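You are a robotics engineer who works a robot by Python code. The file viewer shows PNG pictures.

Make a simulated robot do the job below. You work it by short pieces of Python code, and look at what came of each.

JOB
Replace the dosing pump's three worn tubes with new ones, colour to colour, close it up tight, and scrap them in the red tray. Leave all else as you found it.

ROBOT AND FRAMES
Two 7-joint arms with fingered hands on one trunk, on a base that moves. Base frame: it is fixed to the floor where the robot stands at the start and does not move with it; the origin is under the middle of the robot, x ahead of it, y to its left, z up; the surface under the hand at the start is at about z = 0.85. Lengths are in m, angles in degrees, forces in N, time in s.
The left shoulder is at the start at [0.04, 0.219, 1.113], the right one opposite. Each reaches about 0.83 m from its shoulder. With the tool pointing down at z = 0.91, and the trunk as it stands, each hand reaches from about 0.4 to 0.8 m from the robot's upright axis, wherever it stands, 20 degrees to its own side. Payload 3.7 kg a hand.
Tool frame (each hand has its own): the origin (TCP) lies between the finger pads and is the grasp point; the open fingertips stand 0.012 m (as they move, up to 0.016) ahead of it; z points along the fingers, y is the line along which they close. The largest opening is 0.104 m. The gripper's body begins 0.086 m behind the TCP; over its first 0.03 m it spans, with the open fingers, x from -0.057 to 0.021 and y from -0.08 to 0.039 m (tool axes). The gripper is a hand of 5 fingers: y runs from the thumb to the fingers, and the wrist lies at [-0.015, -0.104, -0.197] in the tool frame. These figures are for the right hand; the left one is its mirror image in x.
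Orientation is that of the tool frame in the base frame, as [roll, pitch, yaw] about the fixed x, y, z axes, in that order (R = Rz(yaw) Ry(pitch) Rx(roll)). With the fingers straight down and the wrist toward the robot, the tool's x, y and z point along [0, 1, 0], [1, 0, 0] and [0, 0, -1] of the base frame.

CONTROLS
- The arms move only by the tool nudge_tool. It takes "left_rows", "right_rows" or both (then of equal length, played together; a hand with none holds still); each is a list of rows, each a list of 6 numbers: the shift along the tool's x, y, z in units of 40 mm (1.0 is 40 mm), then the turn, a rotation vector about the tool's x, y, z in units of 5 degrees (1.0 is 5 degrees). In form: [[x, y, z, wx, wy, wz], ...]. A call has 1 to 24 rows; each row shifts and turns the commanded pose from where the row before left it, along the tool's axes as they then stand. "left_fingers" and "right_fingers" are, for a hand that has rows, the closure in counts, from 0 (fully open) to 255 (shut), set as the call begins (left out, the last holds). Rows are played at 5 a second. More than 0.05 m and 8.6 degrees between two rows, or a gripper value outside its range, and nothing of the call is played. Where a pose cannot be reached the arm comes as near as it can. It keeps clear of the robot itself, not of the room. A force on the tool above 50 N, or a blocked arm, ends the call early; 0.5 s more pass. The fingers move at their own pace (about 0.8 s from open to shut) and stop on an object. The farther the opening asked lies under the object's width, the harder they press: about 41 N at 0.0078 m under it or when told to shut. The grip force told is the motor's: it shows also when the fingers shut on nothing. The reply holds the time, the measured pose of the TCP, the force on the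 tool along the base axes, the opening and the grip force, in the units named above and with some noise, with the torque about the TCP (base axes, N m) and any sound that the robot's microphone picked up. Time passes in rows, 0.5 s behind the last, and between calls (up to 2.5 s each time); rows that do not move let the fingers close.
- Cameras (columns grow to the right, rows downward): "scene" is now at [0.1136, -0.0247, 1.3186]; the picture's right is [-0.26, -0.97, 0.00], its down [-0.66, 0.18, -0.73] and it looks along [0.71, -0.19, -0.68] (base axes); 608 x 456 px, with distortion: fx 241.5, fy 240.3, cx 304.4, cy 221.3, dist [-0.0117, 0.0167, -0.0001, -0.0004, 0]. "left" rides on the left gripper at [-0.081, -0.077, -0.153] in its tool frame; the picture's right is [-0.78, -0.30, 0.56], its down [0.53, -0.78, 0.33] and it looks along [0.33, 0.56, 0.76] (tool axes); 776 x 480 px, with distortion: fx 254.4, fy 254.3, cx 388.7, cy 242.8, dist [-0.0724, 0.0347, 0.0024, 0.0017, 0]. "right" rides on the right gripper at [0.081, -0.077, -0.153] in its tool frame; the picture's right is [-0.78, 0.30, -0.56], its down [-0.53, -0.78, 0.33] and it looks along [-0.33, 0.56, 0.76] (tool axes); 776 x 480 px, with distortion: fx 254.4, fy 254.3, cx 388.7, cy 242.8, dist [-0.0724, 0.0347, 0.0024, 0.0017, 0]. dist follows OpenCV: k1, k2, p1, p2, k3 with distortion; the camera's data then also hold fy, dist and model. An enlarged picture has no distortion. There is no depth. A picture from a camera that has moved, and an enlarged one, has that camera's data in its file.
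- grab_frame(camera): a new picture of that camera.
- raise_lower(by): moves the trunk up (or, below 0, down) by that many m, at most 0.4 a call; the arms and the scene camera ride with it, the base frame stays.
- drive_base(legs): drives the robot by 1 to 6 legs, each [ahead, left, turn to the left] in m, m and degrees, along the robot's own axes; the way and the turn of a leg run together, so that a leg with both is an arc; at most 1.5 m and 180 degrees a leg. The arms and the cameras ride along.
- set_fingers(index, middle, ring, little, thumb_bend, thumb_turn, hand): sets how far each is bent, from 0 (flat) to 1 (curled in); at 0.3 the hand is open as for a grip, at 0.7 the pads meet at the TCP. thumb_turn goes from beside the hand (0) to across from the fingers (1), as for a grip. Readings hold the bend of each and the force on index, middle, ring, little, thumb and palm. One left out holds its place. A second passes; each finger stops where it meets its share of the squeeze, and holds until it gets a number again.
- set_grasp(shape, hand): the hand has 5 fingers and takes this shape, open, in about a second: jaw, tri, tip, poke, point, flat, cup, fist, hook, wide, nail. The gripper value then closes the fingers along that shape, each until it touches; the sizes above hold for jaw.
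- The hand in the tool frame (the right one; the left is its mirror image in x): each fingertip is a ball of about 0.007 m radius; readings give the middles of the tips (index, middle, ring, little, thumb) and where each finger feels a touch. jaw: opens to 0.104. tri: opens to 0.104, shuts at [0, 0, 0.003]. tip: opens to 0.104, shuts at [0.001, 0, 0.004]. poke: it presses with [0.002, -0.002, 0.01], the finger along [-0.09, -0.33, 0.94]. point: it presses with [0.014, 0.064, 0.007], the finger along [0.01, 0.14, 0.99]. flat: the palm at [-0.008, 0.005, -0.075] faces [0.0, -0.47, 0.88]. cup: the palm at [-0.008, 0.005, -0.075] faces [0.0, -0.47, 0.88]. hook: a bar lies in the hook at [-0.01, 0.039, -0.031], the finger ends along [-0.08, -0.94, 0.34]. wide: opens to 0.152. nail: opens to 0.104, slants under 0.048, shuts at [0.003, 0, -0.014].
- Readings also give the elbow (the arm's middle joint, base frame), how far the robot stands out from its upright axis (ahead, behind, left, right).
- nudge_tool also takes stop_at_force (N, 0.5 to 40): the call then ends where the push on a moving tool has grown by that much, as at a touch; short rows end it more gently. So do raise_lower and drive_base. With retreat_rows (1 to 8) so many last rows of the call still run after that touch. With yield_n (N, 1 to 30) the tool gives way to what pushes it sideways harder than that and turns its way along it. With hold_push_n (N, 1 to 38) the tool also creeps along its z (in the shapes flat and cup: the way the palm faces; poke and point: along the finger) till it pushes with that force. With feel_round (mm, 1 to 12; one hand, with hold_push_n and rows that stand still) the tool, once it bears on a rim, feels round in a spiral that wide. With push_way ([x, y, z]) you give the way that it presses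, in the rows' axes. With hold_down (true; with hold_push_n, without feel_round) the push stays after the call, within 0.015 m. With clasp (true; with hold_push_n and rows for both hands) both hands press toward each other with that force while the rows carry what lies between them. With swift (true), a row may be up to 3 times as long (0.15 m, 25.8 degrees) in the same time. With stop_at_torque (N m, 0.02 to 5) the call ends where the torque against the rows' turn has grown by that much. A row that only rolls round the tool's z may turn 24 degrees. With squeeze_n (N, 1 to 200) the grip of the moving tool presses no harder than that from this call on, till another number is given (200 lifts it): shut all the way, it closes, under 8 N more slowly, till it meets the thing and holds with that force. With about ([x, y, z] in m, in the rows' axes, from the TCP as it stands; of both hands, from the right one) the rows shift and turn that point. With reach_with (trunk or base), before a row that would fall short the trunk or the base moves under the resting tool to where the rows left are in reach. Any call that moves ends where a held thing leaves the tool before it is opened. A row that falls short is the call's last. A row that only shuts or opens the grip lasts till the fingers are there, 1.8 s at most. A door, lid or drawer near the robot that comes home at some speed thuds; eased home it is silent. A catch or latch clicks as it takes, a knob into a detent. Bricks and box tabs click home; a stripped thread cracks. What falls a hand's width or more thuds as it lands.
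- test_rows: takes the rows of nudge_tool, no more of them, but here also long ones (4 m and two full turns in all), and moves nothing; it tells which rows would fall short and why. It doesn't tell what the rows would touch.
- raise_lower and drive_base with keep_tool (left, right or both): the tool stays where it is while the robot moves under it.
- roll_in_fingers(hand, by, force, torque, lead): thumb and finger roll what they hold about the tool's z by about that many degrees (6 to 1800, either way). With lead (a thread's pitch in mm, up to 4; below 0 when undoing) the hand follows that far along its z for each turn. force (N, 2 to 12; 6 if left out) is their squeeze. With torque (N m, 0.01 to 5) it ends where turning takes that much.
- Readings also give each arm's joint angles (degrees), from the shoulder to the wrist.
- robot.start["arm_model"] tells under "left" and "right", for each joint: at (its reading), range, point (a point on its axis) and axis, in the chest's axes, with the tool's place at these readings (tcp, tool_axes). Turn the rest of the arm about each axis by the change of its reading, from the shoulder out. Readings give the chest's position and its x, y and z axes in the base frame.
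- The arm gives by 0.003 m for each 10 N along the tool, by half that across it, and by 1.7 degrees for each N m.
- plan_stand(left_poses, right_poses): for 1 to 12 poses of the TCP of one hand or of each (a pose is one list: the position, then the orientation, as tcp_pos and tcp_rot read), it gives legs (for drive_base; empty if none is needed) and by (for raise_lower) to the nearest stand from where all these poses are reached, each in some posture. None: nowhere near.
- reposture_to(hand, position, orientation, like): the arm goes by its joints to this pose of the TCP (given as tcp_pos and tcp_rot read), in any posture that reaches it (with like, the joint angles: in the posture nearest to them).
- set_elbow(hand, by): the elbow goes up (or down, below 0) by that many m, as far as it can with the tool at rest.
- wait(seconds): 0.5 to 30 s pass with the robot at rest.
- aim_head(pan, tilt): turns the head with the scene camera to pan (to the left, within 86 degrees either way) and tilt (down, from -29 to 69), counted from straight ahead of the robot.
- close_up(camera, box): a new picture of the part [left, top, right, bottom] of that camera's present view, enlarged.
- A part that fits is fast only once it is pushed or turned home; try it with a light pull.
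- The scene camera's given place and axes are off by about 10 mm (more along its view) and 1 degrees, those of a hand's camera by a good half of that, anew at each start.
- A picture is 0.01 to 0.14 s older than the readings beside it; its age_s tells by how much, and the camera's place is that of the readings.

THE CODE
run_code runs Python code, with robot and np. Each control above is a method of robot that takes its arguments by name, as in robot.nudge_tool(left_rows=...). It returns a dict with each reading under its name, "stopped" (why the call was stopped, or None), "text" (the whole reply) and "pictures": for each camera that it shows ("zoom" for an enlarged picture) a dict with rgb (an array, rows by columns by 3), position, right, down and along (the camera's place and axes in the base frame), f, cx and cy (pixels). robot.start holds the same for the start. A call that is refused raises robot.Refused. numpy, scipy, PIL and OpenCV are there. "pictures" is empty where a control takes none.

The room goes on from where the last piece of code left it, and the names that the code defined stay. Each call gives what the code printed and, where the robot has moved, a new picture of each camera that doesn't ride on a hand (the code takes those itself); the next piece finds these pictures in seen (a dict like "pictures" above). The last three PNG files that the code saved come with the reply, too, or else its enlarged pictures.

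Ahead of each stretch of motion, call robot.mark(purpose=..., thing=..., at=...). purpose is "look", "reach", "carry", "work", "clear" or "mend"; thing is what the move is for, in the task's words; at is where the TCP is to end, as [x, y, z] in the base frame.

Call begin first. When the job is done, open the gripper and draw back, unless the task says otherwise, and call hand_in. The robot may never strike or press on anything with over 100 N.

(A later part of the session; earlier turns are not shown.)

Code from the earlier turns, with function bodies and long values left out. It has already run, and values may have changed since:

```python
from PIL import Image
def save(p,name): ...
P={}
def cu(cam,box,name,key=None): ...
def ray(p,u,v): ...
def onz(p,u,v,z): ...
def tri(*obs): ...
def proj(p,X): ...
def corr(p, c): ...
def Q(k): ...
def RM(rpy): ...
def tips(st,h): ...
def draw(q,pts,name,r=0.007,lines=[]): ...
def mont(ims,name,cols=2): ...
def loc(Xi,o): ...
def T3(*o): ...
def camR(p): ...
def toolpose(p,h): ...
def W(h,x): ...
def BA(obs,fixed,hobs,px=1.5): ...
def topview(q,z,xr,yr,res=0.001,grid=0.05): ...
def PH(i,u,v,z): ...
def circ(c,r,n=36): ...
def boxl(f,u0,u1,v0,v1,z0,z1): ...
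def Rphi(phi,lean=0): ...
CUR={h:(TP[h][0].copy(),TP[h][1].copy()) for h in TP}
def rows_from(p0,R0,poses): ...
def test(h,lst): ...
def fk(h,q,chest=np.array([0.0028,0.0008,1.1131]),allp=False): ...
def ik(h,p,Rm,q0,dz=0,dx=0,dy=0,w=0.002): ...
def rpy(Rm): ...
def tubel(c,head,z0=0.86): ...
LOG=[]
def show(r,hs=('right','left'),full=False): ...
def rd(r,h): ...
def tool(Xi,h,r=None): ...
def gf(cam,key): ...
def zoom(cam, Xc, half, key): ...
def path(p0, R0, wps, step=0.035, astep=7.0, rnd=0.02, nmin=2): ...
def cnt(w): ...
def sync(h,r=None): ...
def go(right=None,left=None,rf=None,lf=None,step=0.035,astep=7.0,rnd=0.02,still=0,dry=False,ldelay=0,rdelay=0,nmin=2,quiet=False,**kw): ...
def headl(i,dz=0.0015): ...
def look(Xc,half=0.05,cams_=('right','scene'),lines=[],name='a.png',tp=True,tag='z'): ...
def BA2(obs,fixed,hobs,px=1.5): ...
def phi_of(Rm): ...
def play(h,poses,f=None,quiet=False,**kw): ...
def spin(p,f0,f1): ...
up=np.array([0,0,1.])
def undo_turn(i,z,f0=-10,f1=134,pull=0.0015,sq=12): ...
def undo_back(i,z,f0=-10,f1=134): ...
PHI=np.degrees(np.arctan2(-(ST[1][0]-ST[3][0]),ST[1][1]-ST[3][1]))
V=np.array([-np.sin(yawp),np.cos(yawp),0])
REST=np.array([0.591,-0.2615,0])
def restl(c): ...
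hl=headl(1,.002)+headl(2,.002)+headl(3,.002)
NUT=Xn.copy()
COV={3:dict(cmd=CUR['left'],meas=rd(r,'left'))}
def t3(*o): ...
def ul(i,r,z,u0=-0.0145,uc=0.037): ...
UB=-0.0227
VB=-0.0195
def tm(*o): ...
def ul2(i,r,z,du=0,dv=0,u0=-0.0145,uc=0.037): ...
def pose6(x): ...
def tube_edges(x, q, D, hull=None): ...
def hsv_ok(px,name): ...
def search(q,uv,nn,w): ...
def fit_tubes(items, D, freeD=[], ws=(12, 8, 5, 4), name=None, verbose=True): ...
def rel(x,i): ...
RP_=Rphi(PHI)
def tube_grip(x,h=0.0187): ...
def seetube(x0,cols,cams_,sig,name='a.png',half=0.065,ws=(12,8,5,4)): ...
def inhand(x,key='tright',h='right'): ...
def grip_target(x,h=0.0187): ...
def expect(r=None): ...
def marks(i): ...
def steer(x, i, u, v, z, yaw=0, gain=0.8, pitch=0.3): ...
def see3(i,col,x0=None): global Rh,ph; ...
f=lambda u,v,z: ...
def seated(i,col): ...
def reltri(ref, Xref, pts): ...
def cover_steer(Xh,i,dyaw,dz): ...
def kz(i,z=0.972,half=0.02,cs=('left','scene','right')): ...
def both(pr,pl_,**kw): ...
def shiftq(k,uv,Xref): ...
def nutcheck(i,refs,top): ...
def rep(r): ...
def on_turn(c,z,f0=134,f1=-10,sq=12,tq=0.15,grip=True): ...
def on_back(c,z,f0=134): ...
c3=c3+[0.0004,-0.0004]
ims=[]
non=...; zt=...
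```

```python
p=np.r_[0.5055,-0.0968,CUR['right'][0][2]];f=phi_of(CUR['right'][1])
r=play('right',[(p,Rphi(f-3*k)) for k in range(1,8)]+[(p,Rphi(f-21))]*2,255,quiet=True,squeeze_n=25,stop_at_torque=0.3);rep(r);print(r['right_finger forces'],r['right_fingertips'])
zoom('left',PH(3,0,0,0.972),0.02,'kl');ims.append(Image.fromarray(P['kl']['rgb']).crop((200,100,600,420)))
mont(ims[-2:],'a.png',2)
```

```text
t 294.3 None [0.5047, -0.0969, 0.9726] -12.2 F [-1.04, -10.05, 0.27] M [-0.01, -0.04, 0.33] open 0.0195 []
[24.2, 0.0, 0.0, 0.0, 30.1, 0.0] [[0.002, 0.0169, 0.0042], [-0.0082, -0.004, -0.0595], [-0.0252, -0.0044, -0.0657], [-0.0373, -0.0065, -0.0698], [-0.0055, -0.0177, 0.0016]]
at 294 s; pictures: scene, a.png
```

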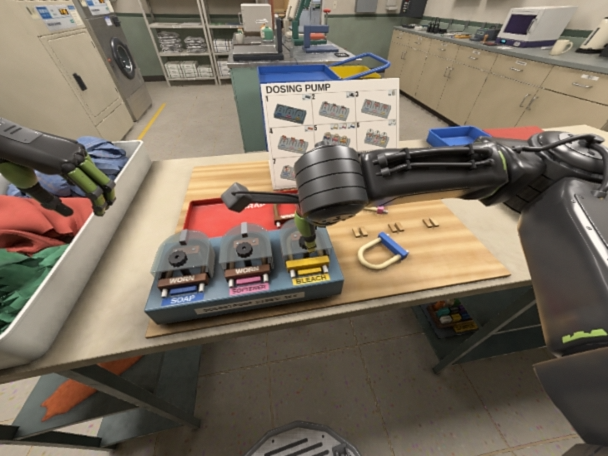

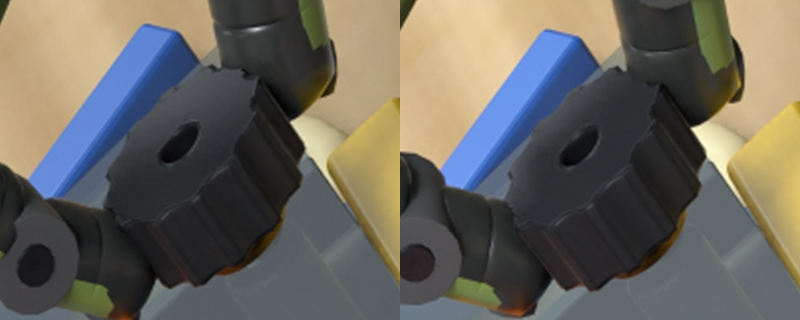

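```python
p0,R0=CUR['right']
pN=PH(2,0,0,0.9725)
robot.mark(purpose='reach',thing='thumb nut of the softener head',at=[float(a) for a in pN])
wr=[(p0+up*0.03,R0),(pN+up*0.03,Rphi(-10)),(pN+up*0.012,Rphi(-10))]
r=go(right=wr,rdelay=2,rf=cnt(0.038),rnd=0.012,step=0.028)
sync('right')
r=go(right=[(pN,Rphi(-10))],step=0.008)
look(PH(2,0,0,0.965),0.05,cams_=('right','scene','left'),lines=hl);
zoom('scene',PH(3,0,0,0.955),0.06,'c3');draw(Q('c3'),[],'b.png',lines=hl);
```

```text
t 297.9 stopped: None
  right [0.5138, 0.0233, 0.9854] [-179.7, 0.5, 80.1] F [-0.4, 0.3, -0.7] M [-0.01, 0.0, -0.01] open 0.0401 grip 0.1 [0.0, 0.1, 0.0, 0.1, 0.0, 0.0]
  > right joints allow a turn about the tool's z of: [110.0, -240.0]
   err right [-1.   4.3  0.9] [-0.4  0.4  0.1]
t 299.1 stopped: None
  right [0.5165, 0.0198, 0.9708] [179.8, -0.2, 80.1] F [0.2, 0.0, -0.4] M [-0.02, 0.0, -0.02] open 0.0401 grip 0.0 [0.1, 0.0, 0.0, 0.1, 0.0, 0.0]
  > right joints allow a turn about the tool's z of: [110.0, -250.0]
   err right [ 1.7  0.8 -1.7] [ 0.2 -0.2  0.1]
at 299 s; pictures: scene, a.png, b.png
```

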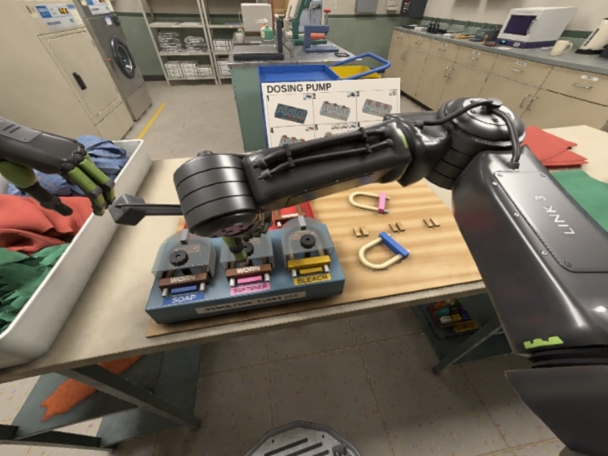

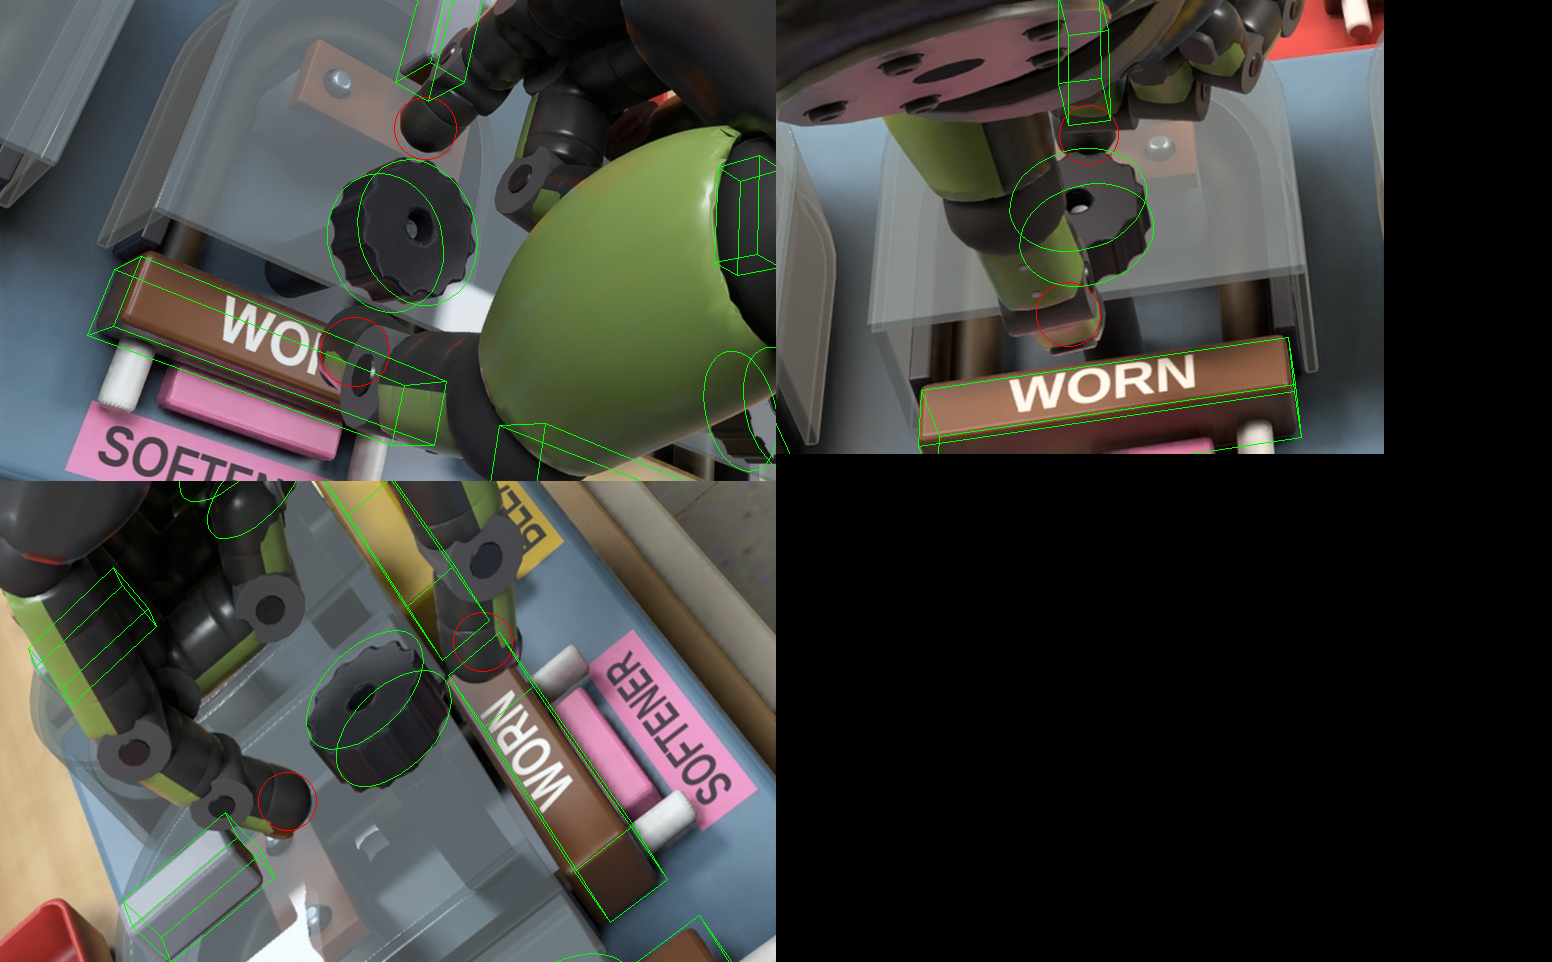

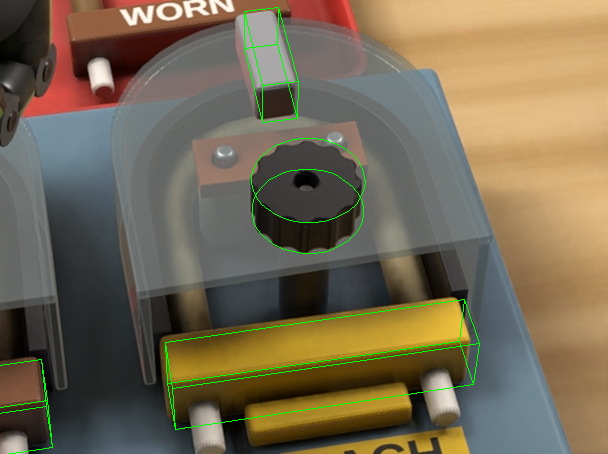

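```python
robot.mark(purpose='work',thing='thumb nut of the softener head',at=[float(a) for a in PH(2,0,0,0.98)])
c2=CUR['right'][0][:2]+[-0.0008,-0.0003];zt=CUR['right'][0][2]+0.001
p=np.r_[c2,zt]
r=play('right',[CUR['right']]+[(p,Rphi(-10+4*k)) for k in range(1,11)],255,quiet=True,squeeze_n=25,stop_at_torque=0.28);rep(r);print(r['right_finger forces'],r['right_fingertips'])
```

```text
t 302.5 None [0.5144, 0.0203, 0.9711] 30.1 F [-3.6, 1.8, 0.0] M [0.01, 0.02, -0.02] open 0.0213 []
[21.6, 0.0, 0.0, 0.0, 24.8, 0.0] [[0.001, 0.0172, 0.0047], [-0.0092, -0.0016, -0.0592], [-0.0254, -0.0051, -0.0641], [-0.037, -0.0062, -0.071], [0.0016, -0.0189, 0.0031]]
at 302 s; pictures: scene
```

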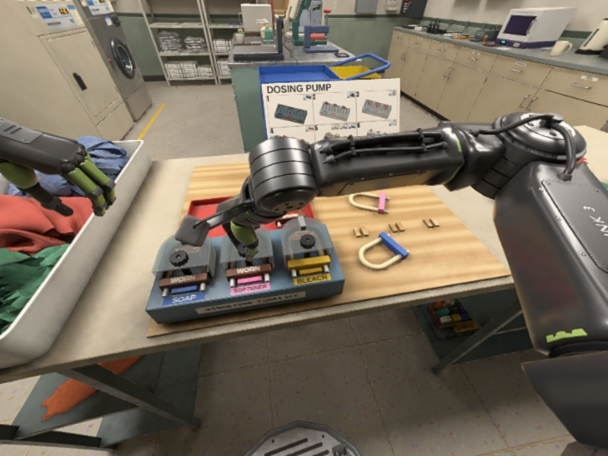

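```python
c2=c2+[-0.0008,0.0002];zt+=0.0005
def off_turn(c,z,f0=-10,f1=134,pull=0.0,sq=12,grip=True):
    p=np.r_[c[:2],z+pull]
    ps=([CUR['right']] if grip else [])+[(p,Rphi(f0+6))]+spin(p,f0+6,f1)+([(p,Rphi(f1))]*2 if pull else [])
    r=play('right',ps,255,quiet=True,squeeze_n=sq);rep(r);return r
def off_back(c,z,f0=-10,f1=134):
    p=np.r_[c[:2],z]
    return play('right',[CUR['right'],(p,Rphi(f1-6))]+spin(p,f1-6,f0),cnt(0.038),quiet=True)
r=off_turn(c2,zt,f0=30,grip=False);nst=1;ims=[]
for k in range(7):
    zt+=0.00042
    r=off_back(c2,zt)
    if r['stopped']: rep(r);break
    r=off_turn(c2,zt);nst+=1
    if r['stopped']: break
look(PH(2,0,0,0.97),0.035,cams_=('right','scene','left'),lines=headl(2,.002));print(nst,zt)
```

```text
t 304.2 None [0.5142, 0.0182, 0.9716] 134.0 F [-4.1, -3.8, 0.5] M [-0.02, 0.02, -0.03] open 0.024 []
t 311.7 None [0.5157, 0.0191, 0.9736] 133.7 F [0.5, -0.7, 1.7] M [-0.06, -0.01, -0.04] open 0.022 []
t 318.0 None [0.5145, 0.0202, 0.9729] 133.9 F [2.7, -1.7, 1.1] M [-0.04, 0.0, -0.02] open 0.0243 []
t 323.7 None [0.5146, 0.0187, 0.9738] 134.1 F [-1.7, -2.5, 0.2] M [-0.02, 0.01, -0.04] open 0.0222 []
t 329.8 None [0.5153, 0.0194, 0.9745] 134.2 F [2.6, -1.2, -0.1] M [0.0, -0.03, 0.0] open 0.0243 []
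t 336.2 None [0.5148, 0.0181, 0.9754] 134.1 F [1.9, -1.3, 2.0] M [0.0, -0.02, -0.02] open 0.0238 []
t 342.6 None [0.5152, 0.0193, 0.9754] 133.8 F [0.7, -1.2, -0.1] M [-0.05, -0.04, -0.06] open 0.0236 []
t 348.8 None [0.517, 0.0184, 0.9749] 133.7 F [-0.5, -1.5, 2.4] M [0.01, 0.03, -0.01] open 0.0253 []
8 0.9769399999999998
at 349 s; pictures: scene, a.png
```

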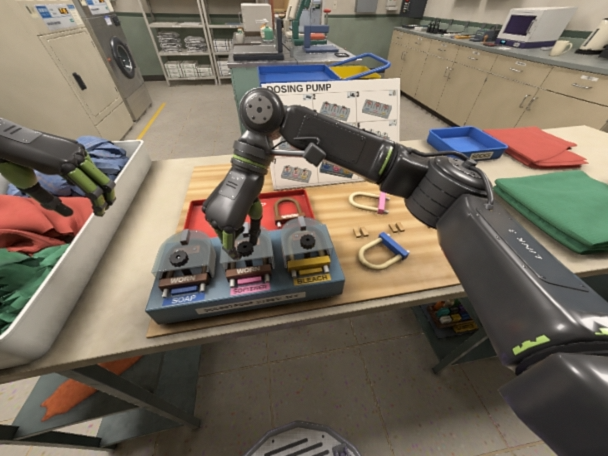

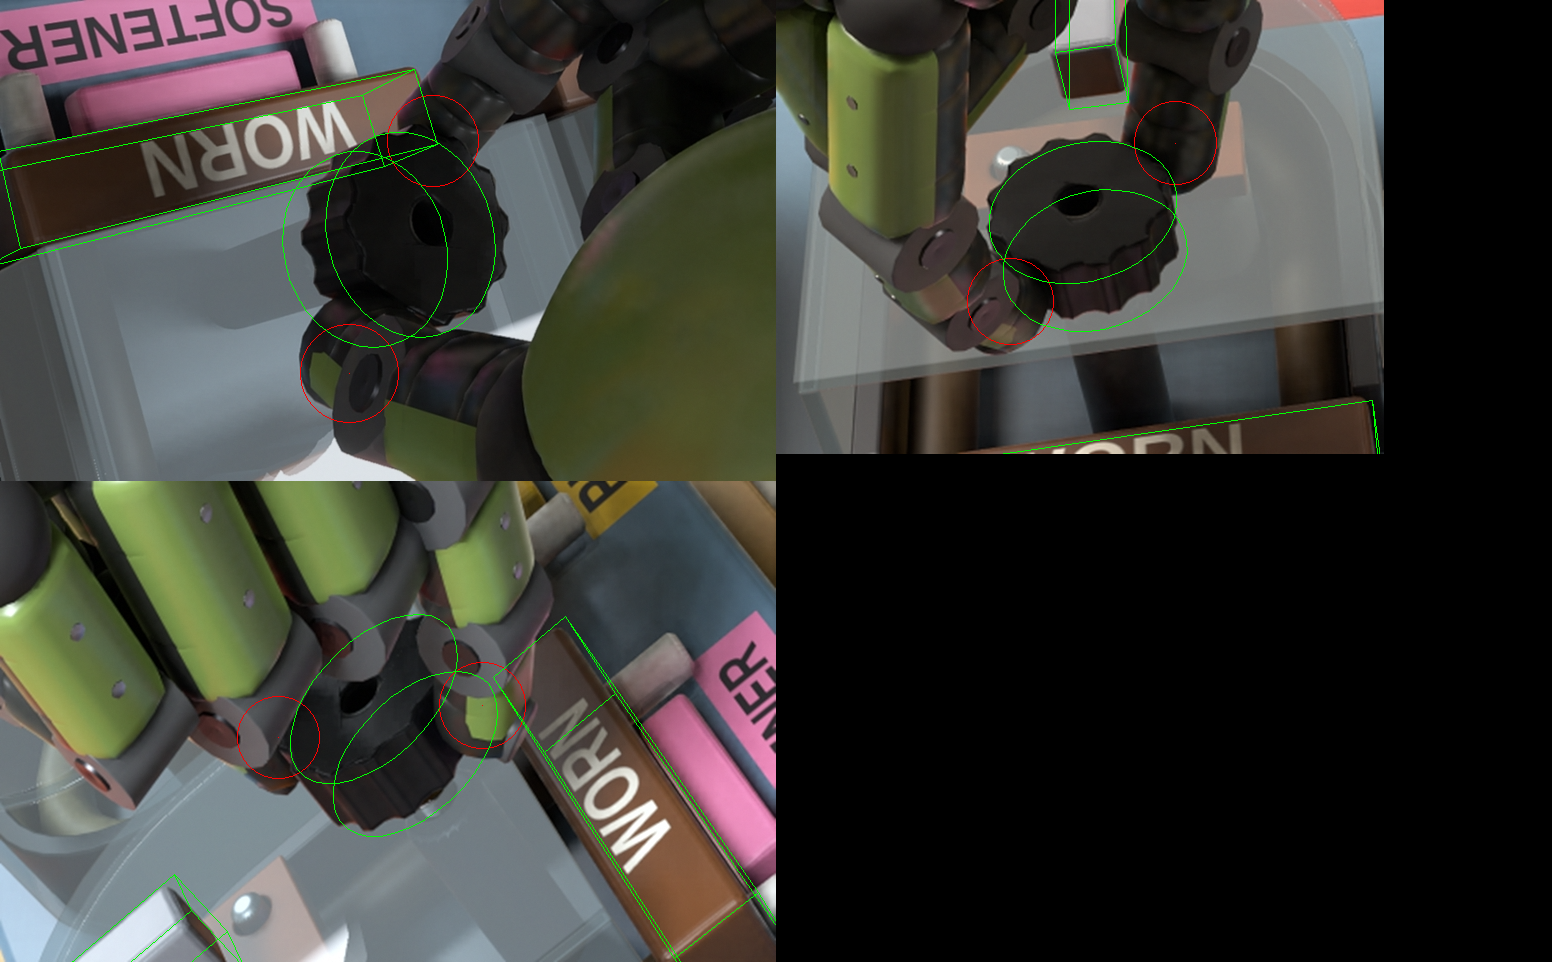

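```python
for k in range(4):
    zt+=0.00042
    r=off_back(c2,zt)
    if r['stopped']: rep(r);break
    r=off_turn(c2,zt,pull=0.0022);nst+=1
    if r['stopped'] or (r['right_mean force'][2]>-0.8 and nst>=10): break
look(PH(2,0,0,0.97),0.035,cams_=('right','scene','left'),lines=headl(2,.002));print(nst,zt)
```

```text
t 354.7 None [0.5141, 0.0187, 0.9773] 134.1 F [0.5, -1.47, -2.34] M [0.04, 0.0, -0.08] open 0.0246 []
t 360.7 None [0.5148, 0.019, 0.9765] 134.1 F [-1.94, -2.95, -1.06] M [0.03, 0.02, -0.02] open 0.0253 []
t 366.6 None [0.5149, 0.0202, 0.978] 133.9 F [0.65, -2.2, 0.11] M [0.02, -0.01, 0.0] open 0.0256 []
11 0.9781999999999997
at 367 s; pictures: scene, a.png
```

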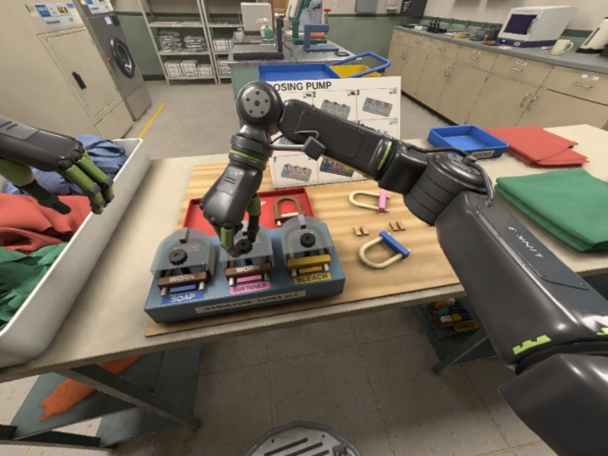

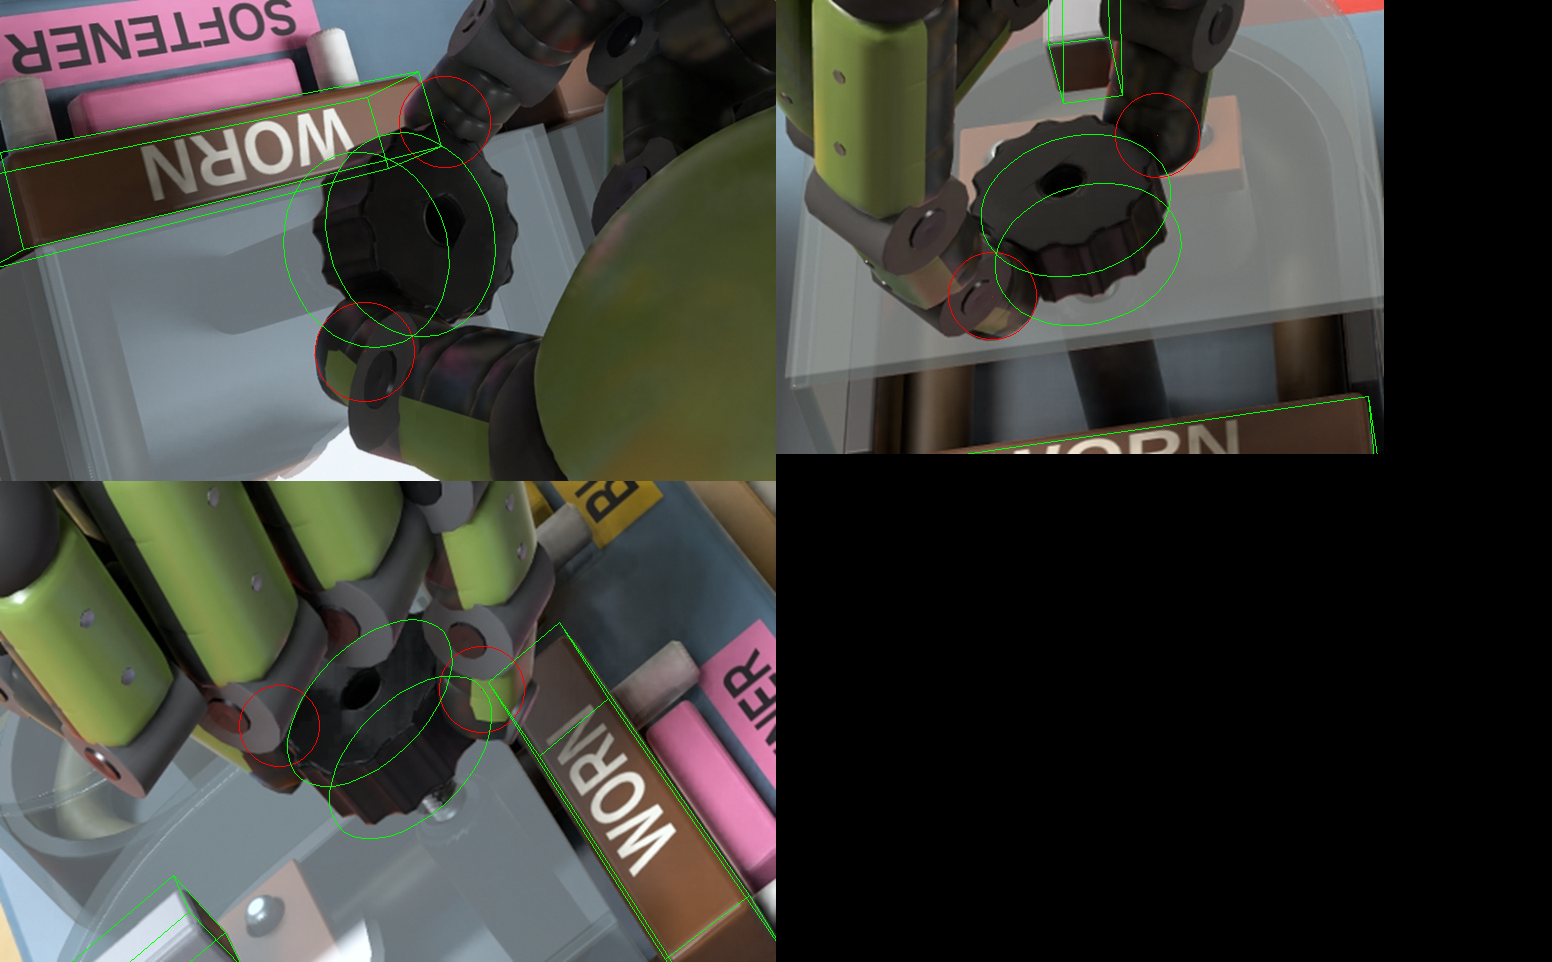

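```python
robot.mark(purpose='carry',thing='thumb nut of the softener head',at=[0.591,-0.2613,0.883])
p0,R0=CUR['right']
r=go(right=[(p0+[0,-0.001,0.02],R0)],step=0.008,stop_at_force=5)
if not r['stopped']:
    sync('right');sync('left')
    wr=[(CUR['right'][0]+[0.003,-0.02,0.02],Rphi(130)),(np.array([0.555,-0.17,1.02]),Rphi(105)),(REST+[-0.005,0.005,0.96],Rphi(88)),(REST+[0,0,0.900],Rphi(85))]
    wl=[(PH(2,0.056,0.03,1.04),Rphi(PHI-90)),(PH(2,0.0555,0,1.0),Rphi(PHI-90))]
    r=go(right=wr,left=wl,ldelay=3,lf=cnt(0.034),still=1)
    look(REST+up*0.885,0.04,lines=restl(REST),name='a.png')
    look(PH(2,0.04,0,0.97),0.06,cams_=('left','scene'),lines=hl,name='b.png',tag='y')
```

```text
t 368.0 stopped: None
  right [0.5134, 0.0193, 0.9987] [179.8, 0.1, -136.0] F [1.0, -0.2, 0.7] M [-0.04, 0.0, 0.04] open 0.0256 grip 12.7 [10.5, 0.0, 0.0, 0.0, 10.6, 0.0]
  > right joints allow a turn about the tool's z of: [260.0, -100.0]
   err right [ 0.2  1.4 -1.7] [0.2 0.1 0. ]
t 372.0 stopped: None
  right [0.5911, -0.2622, 0.899] [-179.9, 0.3, 175.0] F [0.1, 0.6, -0.5] M [-0.04, 0.03, 0.01] open 0.0257 grip 12.5 [10.7, 0.0, 0.1, 0.0, 10.6, 0.1]
  left [0.5739, 0.013, 1.0007] [-180.0, -0.2, -4.5] F [0.5, -0.8, -0.8] M [0.0, -0.01, 0.01] open 0.0338 grip 0.1 [0.0, 0.1, 0.0, 0.0, 0.0, 0.0]
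  > left joints allow a turn about the tool's z of: [60.0, -210.0]
  > right joints allow a turn about the tool's z of: [220.0, -110.0]
   err right [ 0.1 -0.7 -1. ] [-0.1 -0.3 -0. ]
   err left [ 3.8 -1.4  0.7] [-0.  -0.2  0.2]
at 372 s; pictures: scene, a.png, b.png
```

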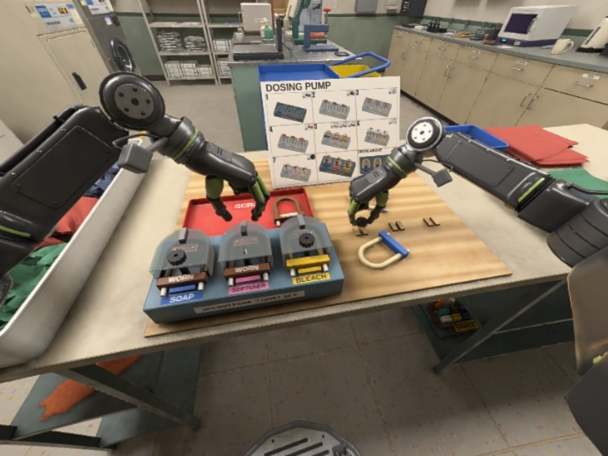

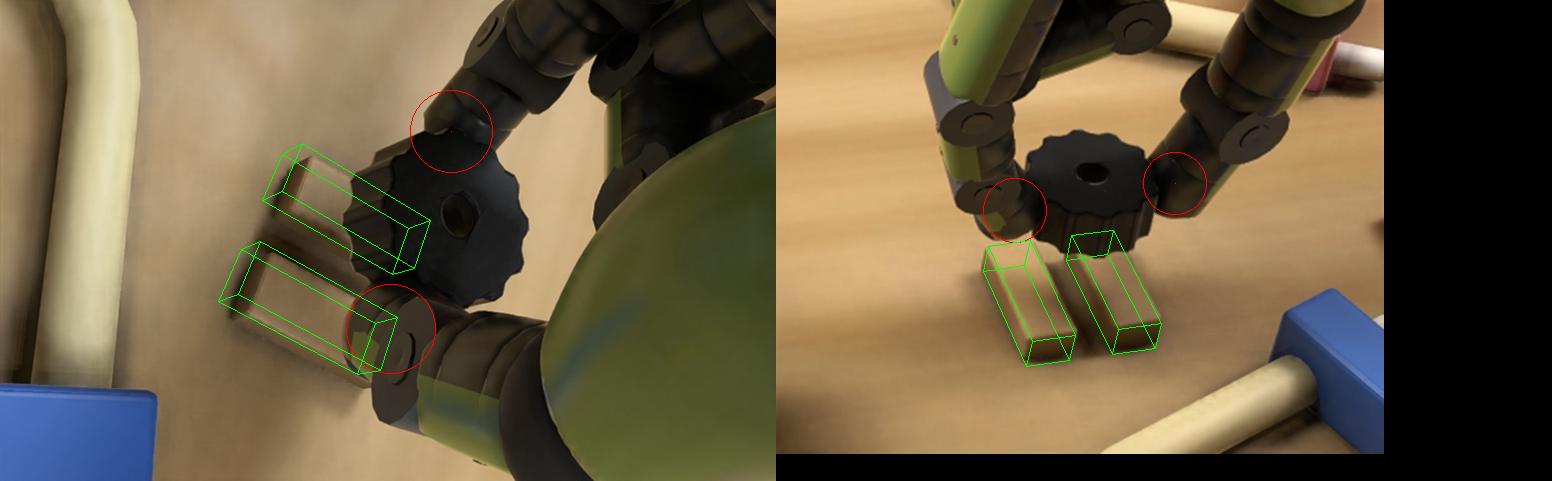

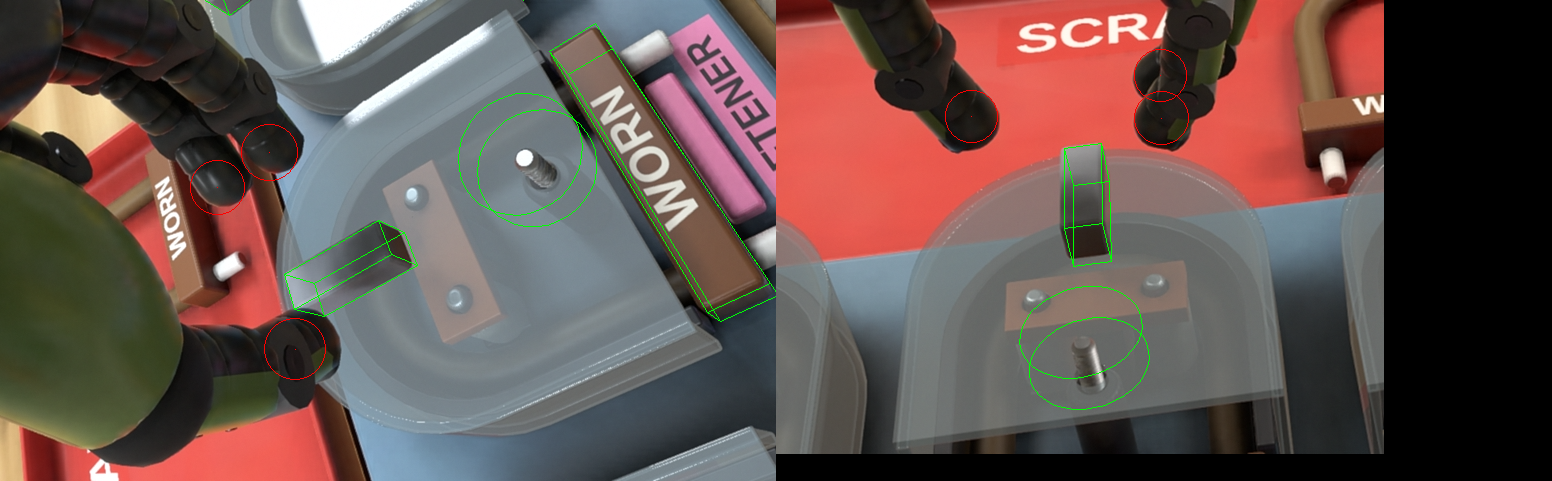

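```python
def rest_offset(uv_scene):
    # nut top lies 3 mm above the TCP
    z=LOG[-1]['right_tcp_pos'][2]+0.003
    return onz(Q('zscene'),*uv_scene,z)
Xn,_,e=T3(('zright',458,214),('zscene',316,171));print(Xn,e,tool(Xn,'right'),rest_offset((316,171)))
sync('right');sync('left')
p0,R0=CUR['right'];d=np.r_[(NUT-Xn)[:2],0]*0.7;print(d)
pr=[(p0+d*min(1,z/0.005)-up*z,Rphi(85)) for z in np.arange(0.003,0.0241,0.003)]
pl_=path(*CUR['left'],[(PH(2,0.0555,0,0.982),Rphi(PHI-90))],step=0.005)
r=both(pr,pl_,stop_at_force=2.5)
look(REST+up*0.88,0.04,lines=restl(REST),name='a.png')
```

```text
[ 0.5922 -0.2601  0.9024] [0.1, 0.1] [-0.001   0.0022 -0.0034] [ 0.5924 -0.2604  0.902 ]
[-0.0007 -0.0011  0.    ]
t 374.3 stopped: stopped in row 8 (right hand): the force on the tool changed by as much as was asked; the commanded pose now lies on the row's line, as far along as the tool got
  right [0.5912, -0.2633, 0.8809] [-179.9, -0.4, 175.0] F [0.0, -0.3, 1.8] M [0.03, -0.03, 0.02] open 0.0261 grip 12.2 [10.7, 0.1, 0.1, 0.0, 10.9, 0.0]
  left [0.5669, 0.0146, 0.9829] [-179.9, 0.2, -4.7] F [-0.8, -0.3, 0.9] M [0.02, 0.05, -0.01] open 0.0338 grip 0.0 [0.1, 0.0, 0.0, 0.1, 0.0, 0.0]
  > left joints allow a turn about the tool's z of: [70.0, -220.0]
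  > right joints allow a turn about the tool's z of: [220.0, -110.0]
  > stopped in row 8 (right hand): the force on the tool changed by as much as was asked; the commanded pose now lies on the row's line, as far along as the tool got
at 374 s; pictures: scene, a.png
```

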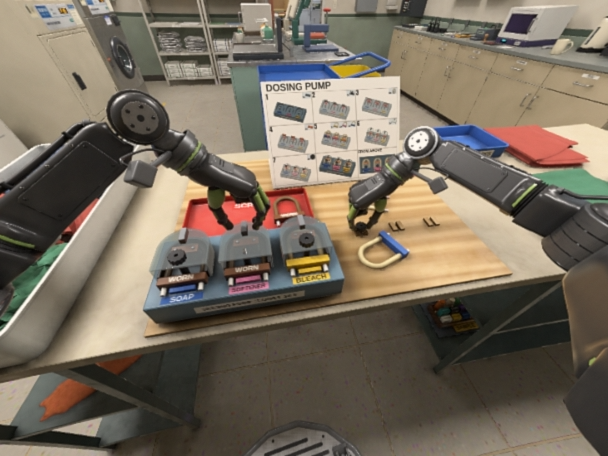

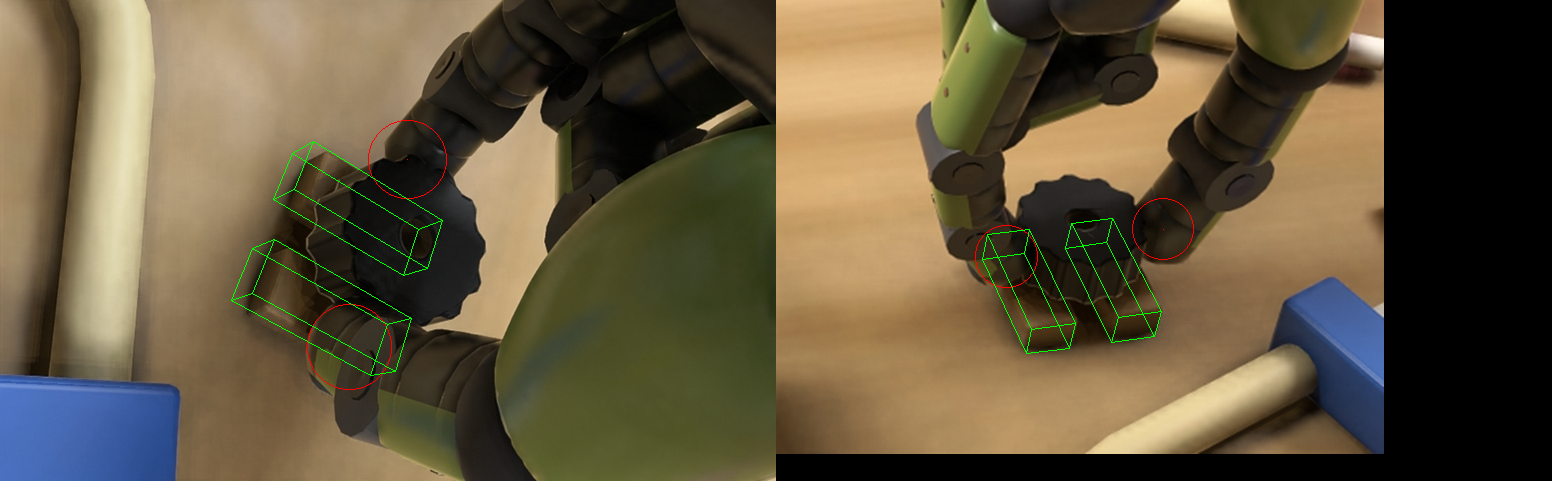

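```python
def take_cover(i):
    pr0,Rr0=CUR['right'];RL=Rphi(PHI-90)
    robot.mark(purpose='reach',thing='cover of the %s head'%NAME[i],at=[float(a) for a in PH(i,0.0555,0,0.9713)])
    pg=PH(i,0.055,0.0005,0.9715)
    r=both([CUR['right']]*2+path(pr0,Rr0,[(pr0+up*0.045,Rphi(85))],step=0.02),path(*CUR['left'],[(pg,RL)],step=0.004),right_fingers=cnt(0.040))
    return r
NAME={1:'soap',2:'softener',3:'bleach'}
r=take_cover(2)
look(PH(2,0.04,0,0.97),0.05,cams_=('left','scene'),lines=[],name='b.png',tag='y')
look(REST+up*0.88,0.04,name='a.png')
```

```text
t 375.9 stopped: None
  right [0.5896, -0.2631, 0.9256] [-179.9, 0.2, 175.0] F [-0.7, 0.2, -0.7] M [0.0, -0.02, -0.05] open 0.0411 grip 0.2 [0.0, 0.1, 0.0, 0.0, 0.1, 0.0]
  left [0.5687, 0.0158, 0.9706] [-179.9, 0.3, -4.7] F [1.1, 0.7, -0.1] M [-0.03, -0.02, 0.0] open 0.0338 grip 0.1 [0.1, 0.1, 0.1, 0.0, 0.0, 0.0]
  > left joints allow a turn about the tool's z of: [80.0, -220.0]
  > right joints allow a turn about the tool's z of: [220.0, -110.0]
at 376 s; pictures: scene, b.png, a.png
```

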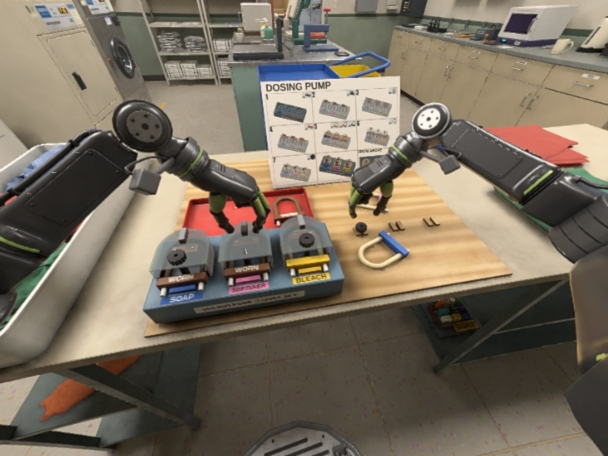

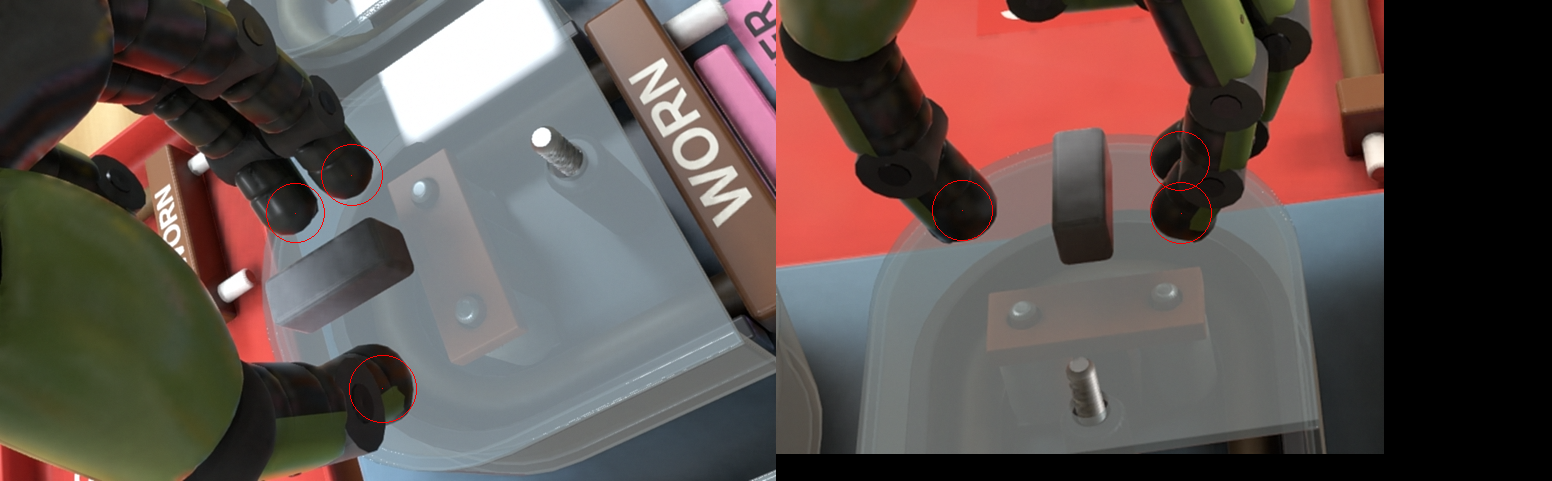

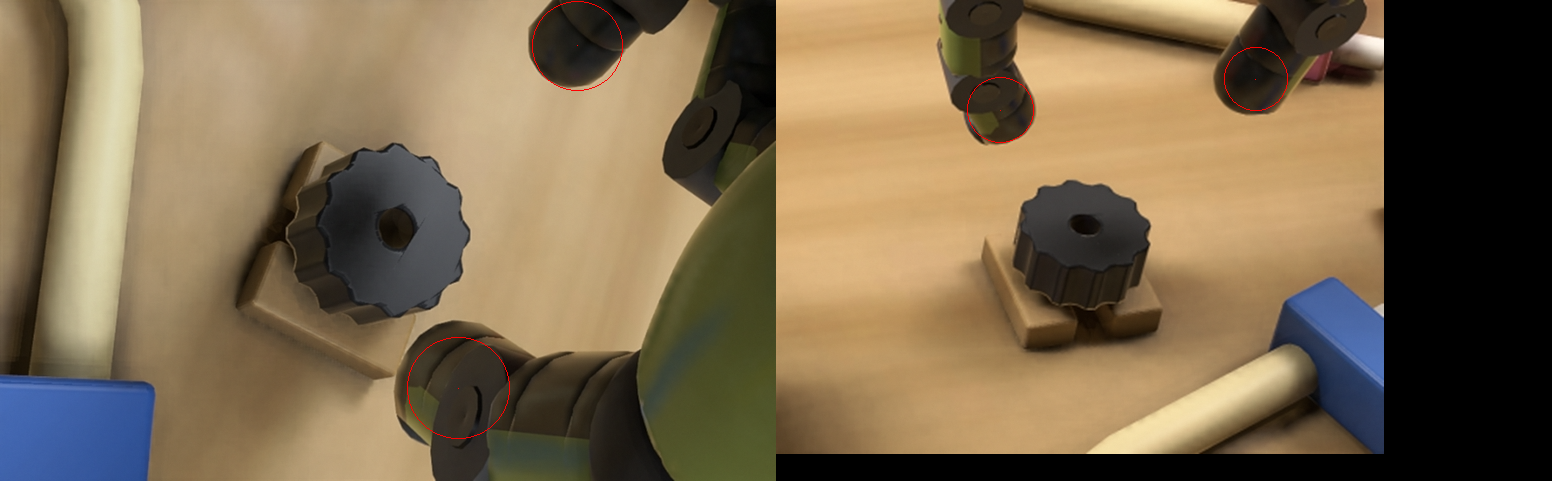

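```python
Xn,_,e=T3(('zright',396,228),('zscene',310,225));print('nut on rest',Xn,e);NUT2=Xn.copy()
def lift_cover(i,dv):
    p0,R0=CUR['left'];p0=p0+V*dv+up*0.0005
    r=play('left',[(p0,R0)]*5,255,squeeze_n=15)
    COV[i]=dict(cmd=CUR['left'],meas=rd(r,'left'))
    robot.mark(purpose='carry',thing='cover of the %s head'%NAME[i],at=[float(a) for a in PH(i,0.05,0.23,1.06)])
    r=go(left=[(p0+up*0.025,R0)],step=0.007,stop_at_force=8)
    COV[i]['up']=CUR['left'];return r
def to_bridge(i,wait):
    pl0,RL=CUR['left'];sync('right')
    wl=[(pl0+up*0.055,RL),(wait,RL)]
    wr=[(np.array([0.58,-0.25,1.0]),Rphi(70)),(PH(i,UB,VB-0.02,1.02),Rphi(PHI+6)),(PH(i,UB,VB,1.0),RP_),(PH(i,UB,VB,0.975),RP_)]
    robot.mark(purpose='reach',thing='worn %s tube'%NAME[i],at=[float(a) for a in PH(i,UB,VB,0.9355)])
    go(right=wr,left=wl,dry=True,rdelay=2,rnd=0.015)
    return go(right=wr,left=wl,rdelay=2,rf=cnt(0.026),rnd=0.015,still=1)
r=lift_cover(2,-0.002)
if not r['stopped']:
    r=to_bridge(2,np.array([0.585,0.245,1.06]))
    x=seetube(list(PH(2,-0.0215,0.0,0.917))+[0,0,PHI],('worn','brown'),('right','scene','left'),[.005,.005,.001,.5,.5,2],half=0.06,ws=(8,5,4));print(rel(x,2))
    mont([draw(Q('t'+k),marks(2),None,r=0.0015) for k in ('right','scene','left')],'b.png')
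```

```text
nut on rest [ 0.5893 -0.261   0.8844] [0.4, 0.4]
t 377.4 stopped: None
  left [0.5698, 0.0135, 0.9727] [-179.9, 0.3, -4.7] F [0.2, 0.4, 0.2] M [-0.02, -0.04, -0.03] open 0.0066 grip 15.0 [6.9, 6.5, 0.2, 0.1, 13.5, 0.0]
  > left joints allow a turn about the tool's z of: [70.0, -220.0]
t 378.9 stopped: None
  left [0.5698, 0.0142, 0.9971] [-179.9, 0.2, -4.7] F [0.1, -0.2, -0.4] M [-0.01, -0.05, 0.04] open 0.004 grip 14.8 [7.3, 7.5, 0.1, 0.0, 14.8, 0.0]
  > left joints allow a turn about the tool's z of: [70.0, -210.0]
   err left [0.3 1.2 0.1] [0.1 0.2 0. ]
17 rows: ['every row is in reach']
t 383.3 stopped: None
  right [0.4937, -0.0019, 0.9763] [179.8, -0.3, 85.2] F [-0.7, -0.8, -0.7] M [-0.02, 0.02, -0.01] open 0.0242 grip 0.0 [0.0, 0.0, 0.0, 0.0, 0.1, 0.0]
  left [0.5849, 0.2447, 1.0605] [-179.9, 0.0, -4.7] F [0.6, 0.2, -0.6] M [0.01, -0.01, -0.01] open 0.0056 grip 15.1 [8.2, 7.2, 0.1, 0.1, 15.6, 0.0]
  > left joints allow a turn about the tool's z of: [40.0, -230.0]
  > right joints allow a turn about the tool's z of: [120.0, -250.0]
   err right [ 3.1 -3.3  1.3] [ 0.3 -0.2 -0.1]
   err left [-0.1 -0.3  0.5] [ 0.1 -0.   0. ]
median px 0.96 196
[-22.3   0.  917.8  -0.1   0.2  -0.4]
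at 383 s; pictures: scene, a.png, b.png
```

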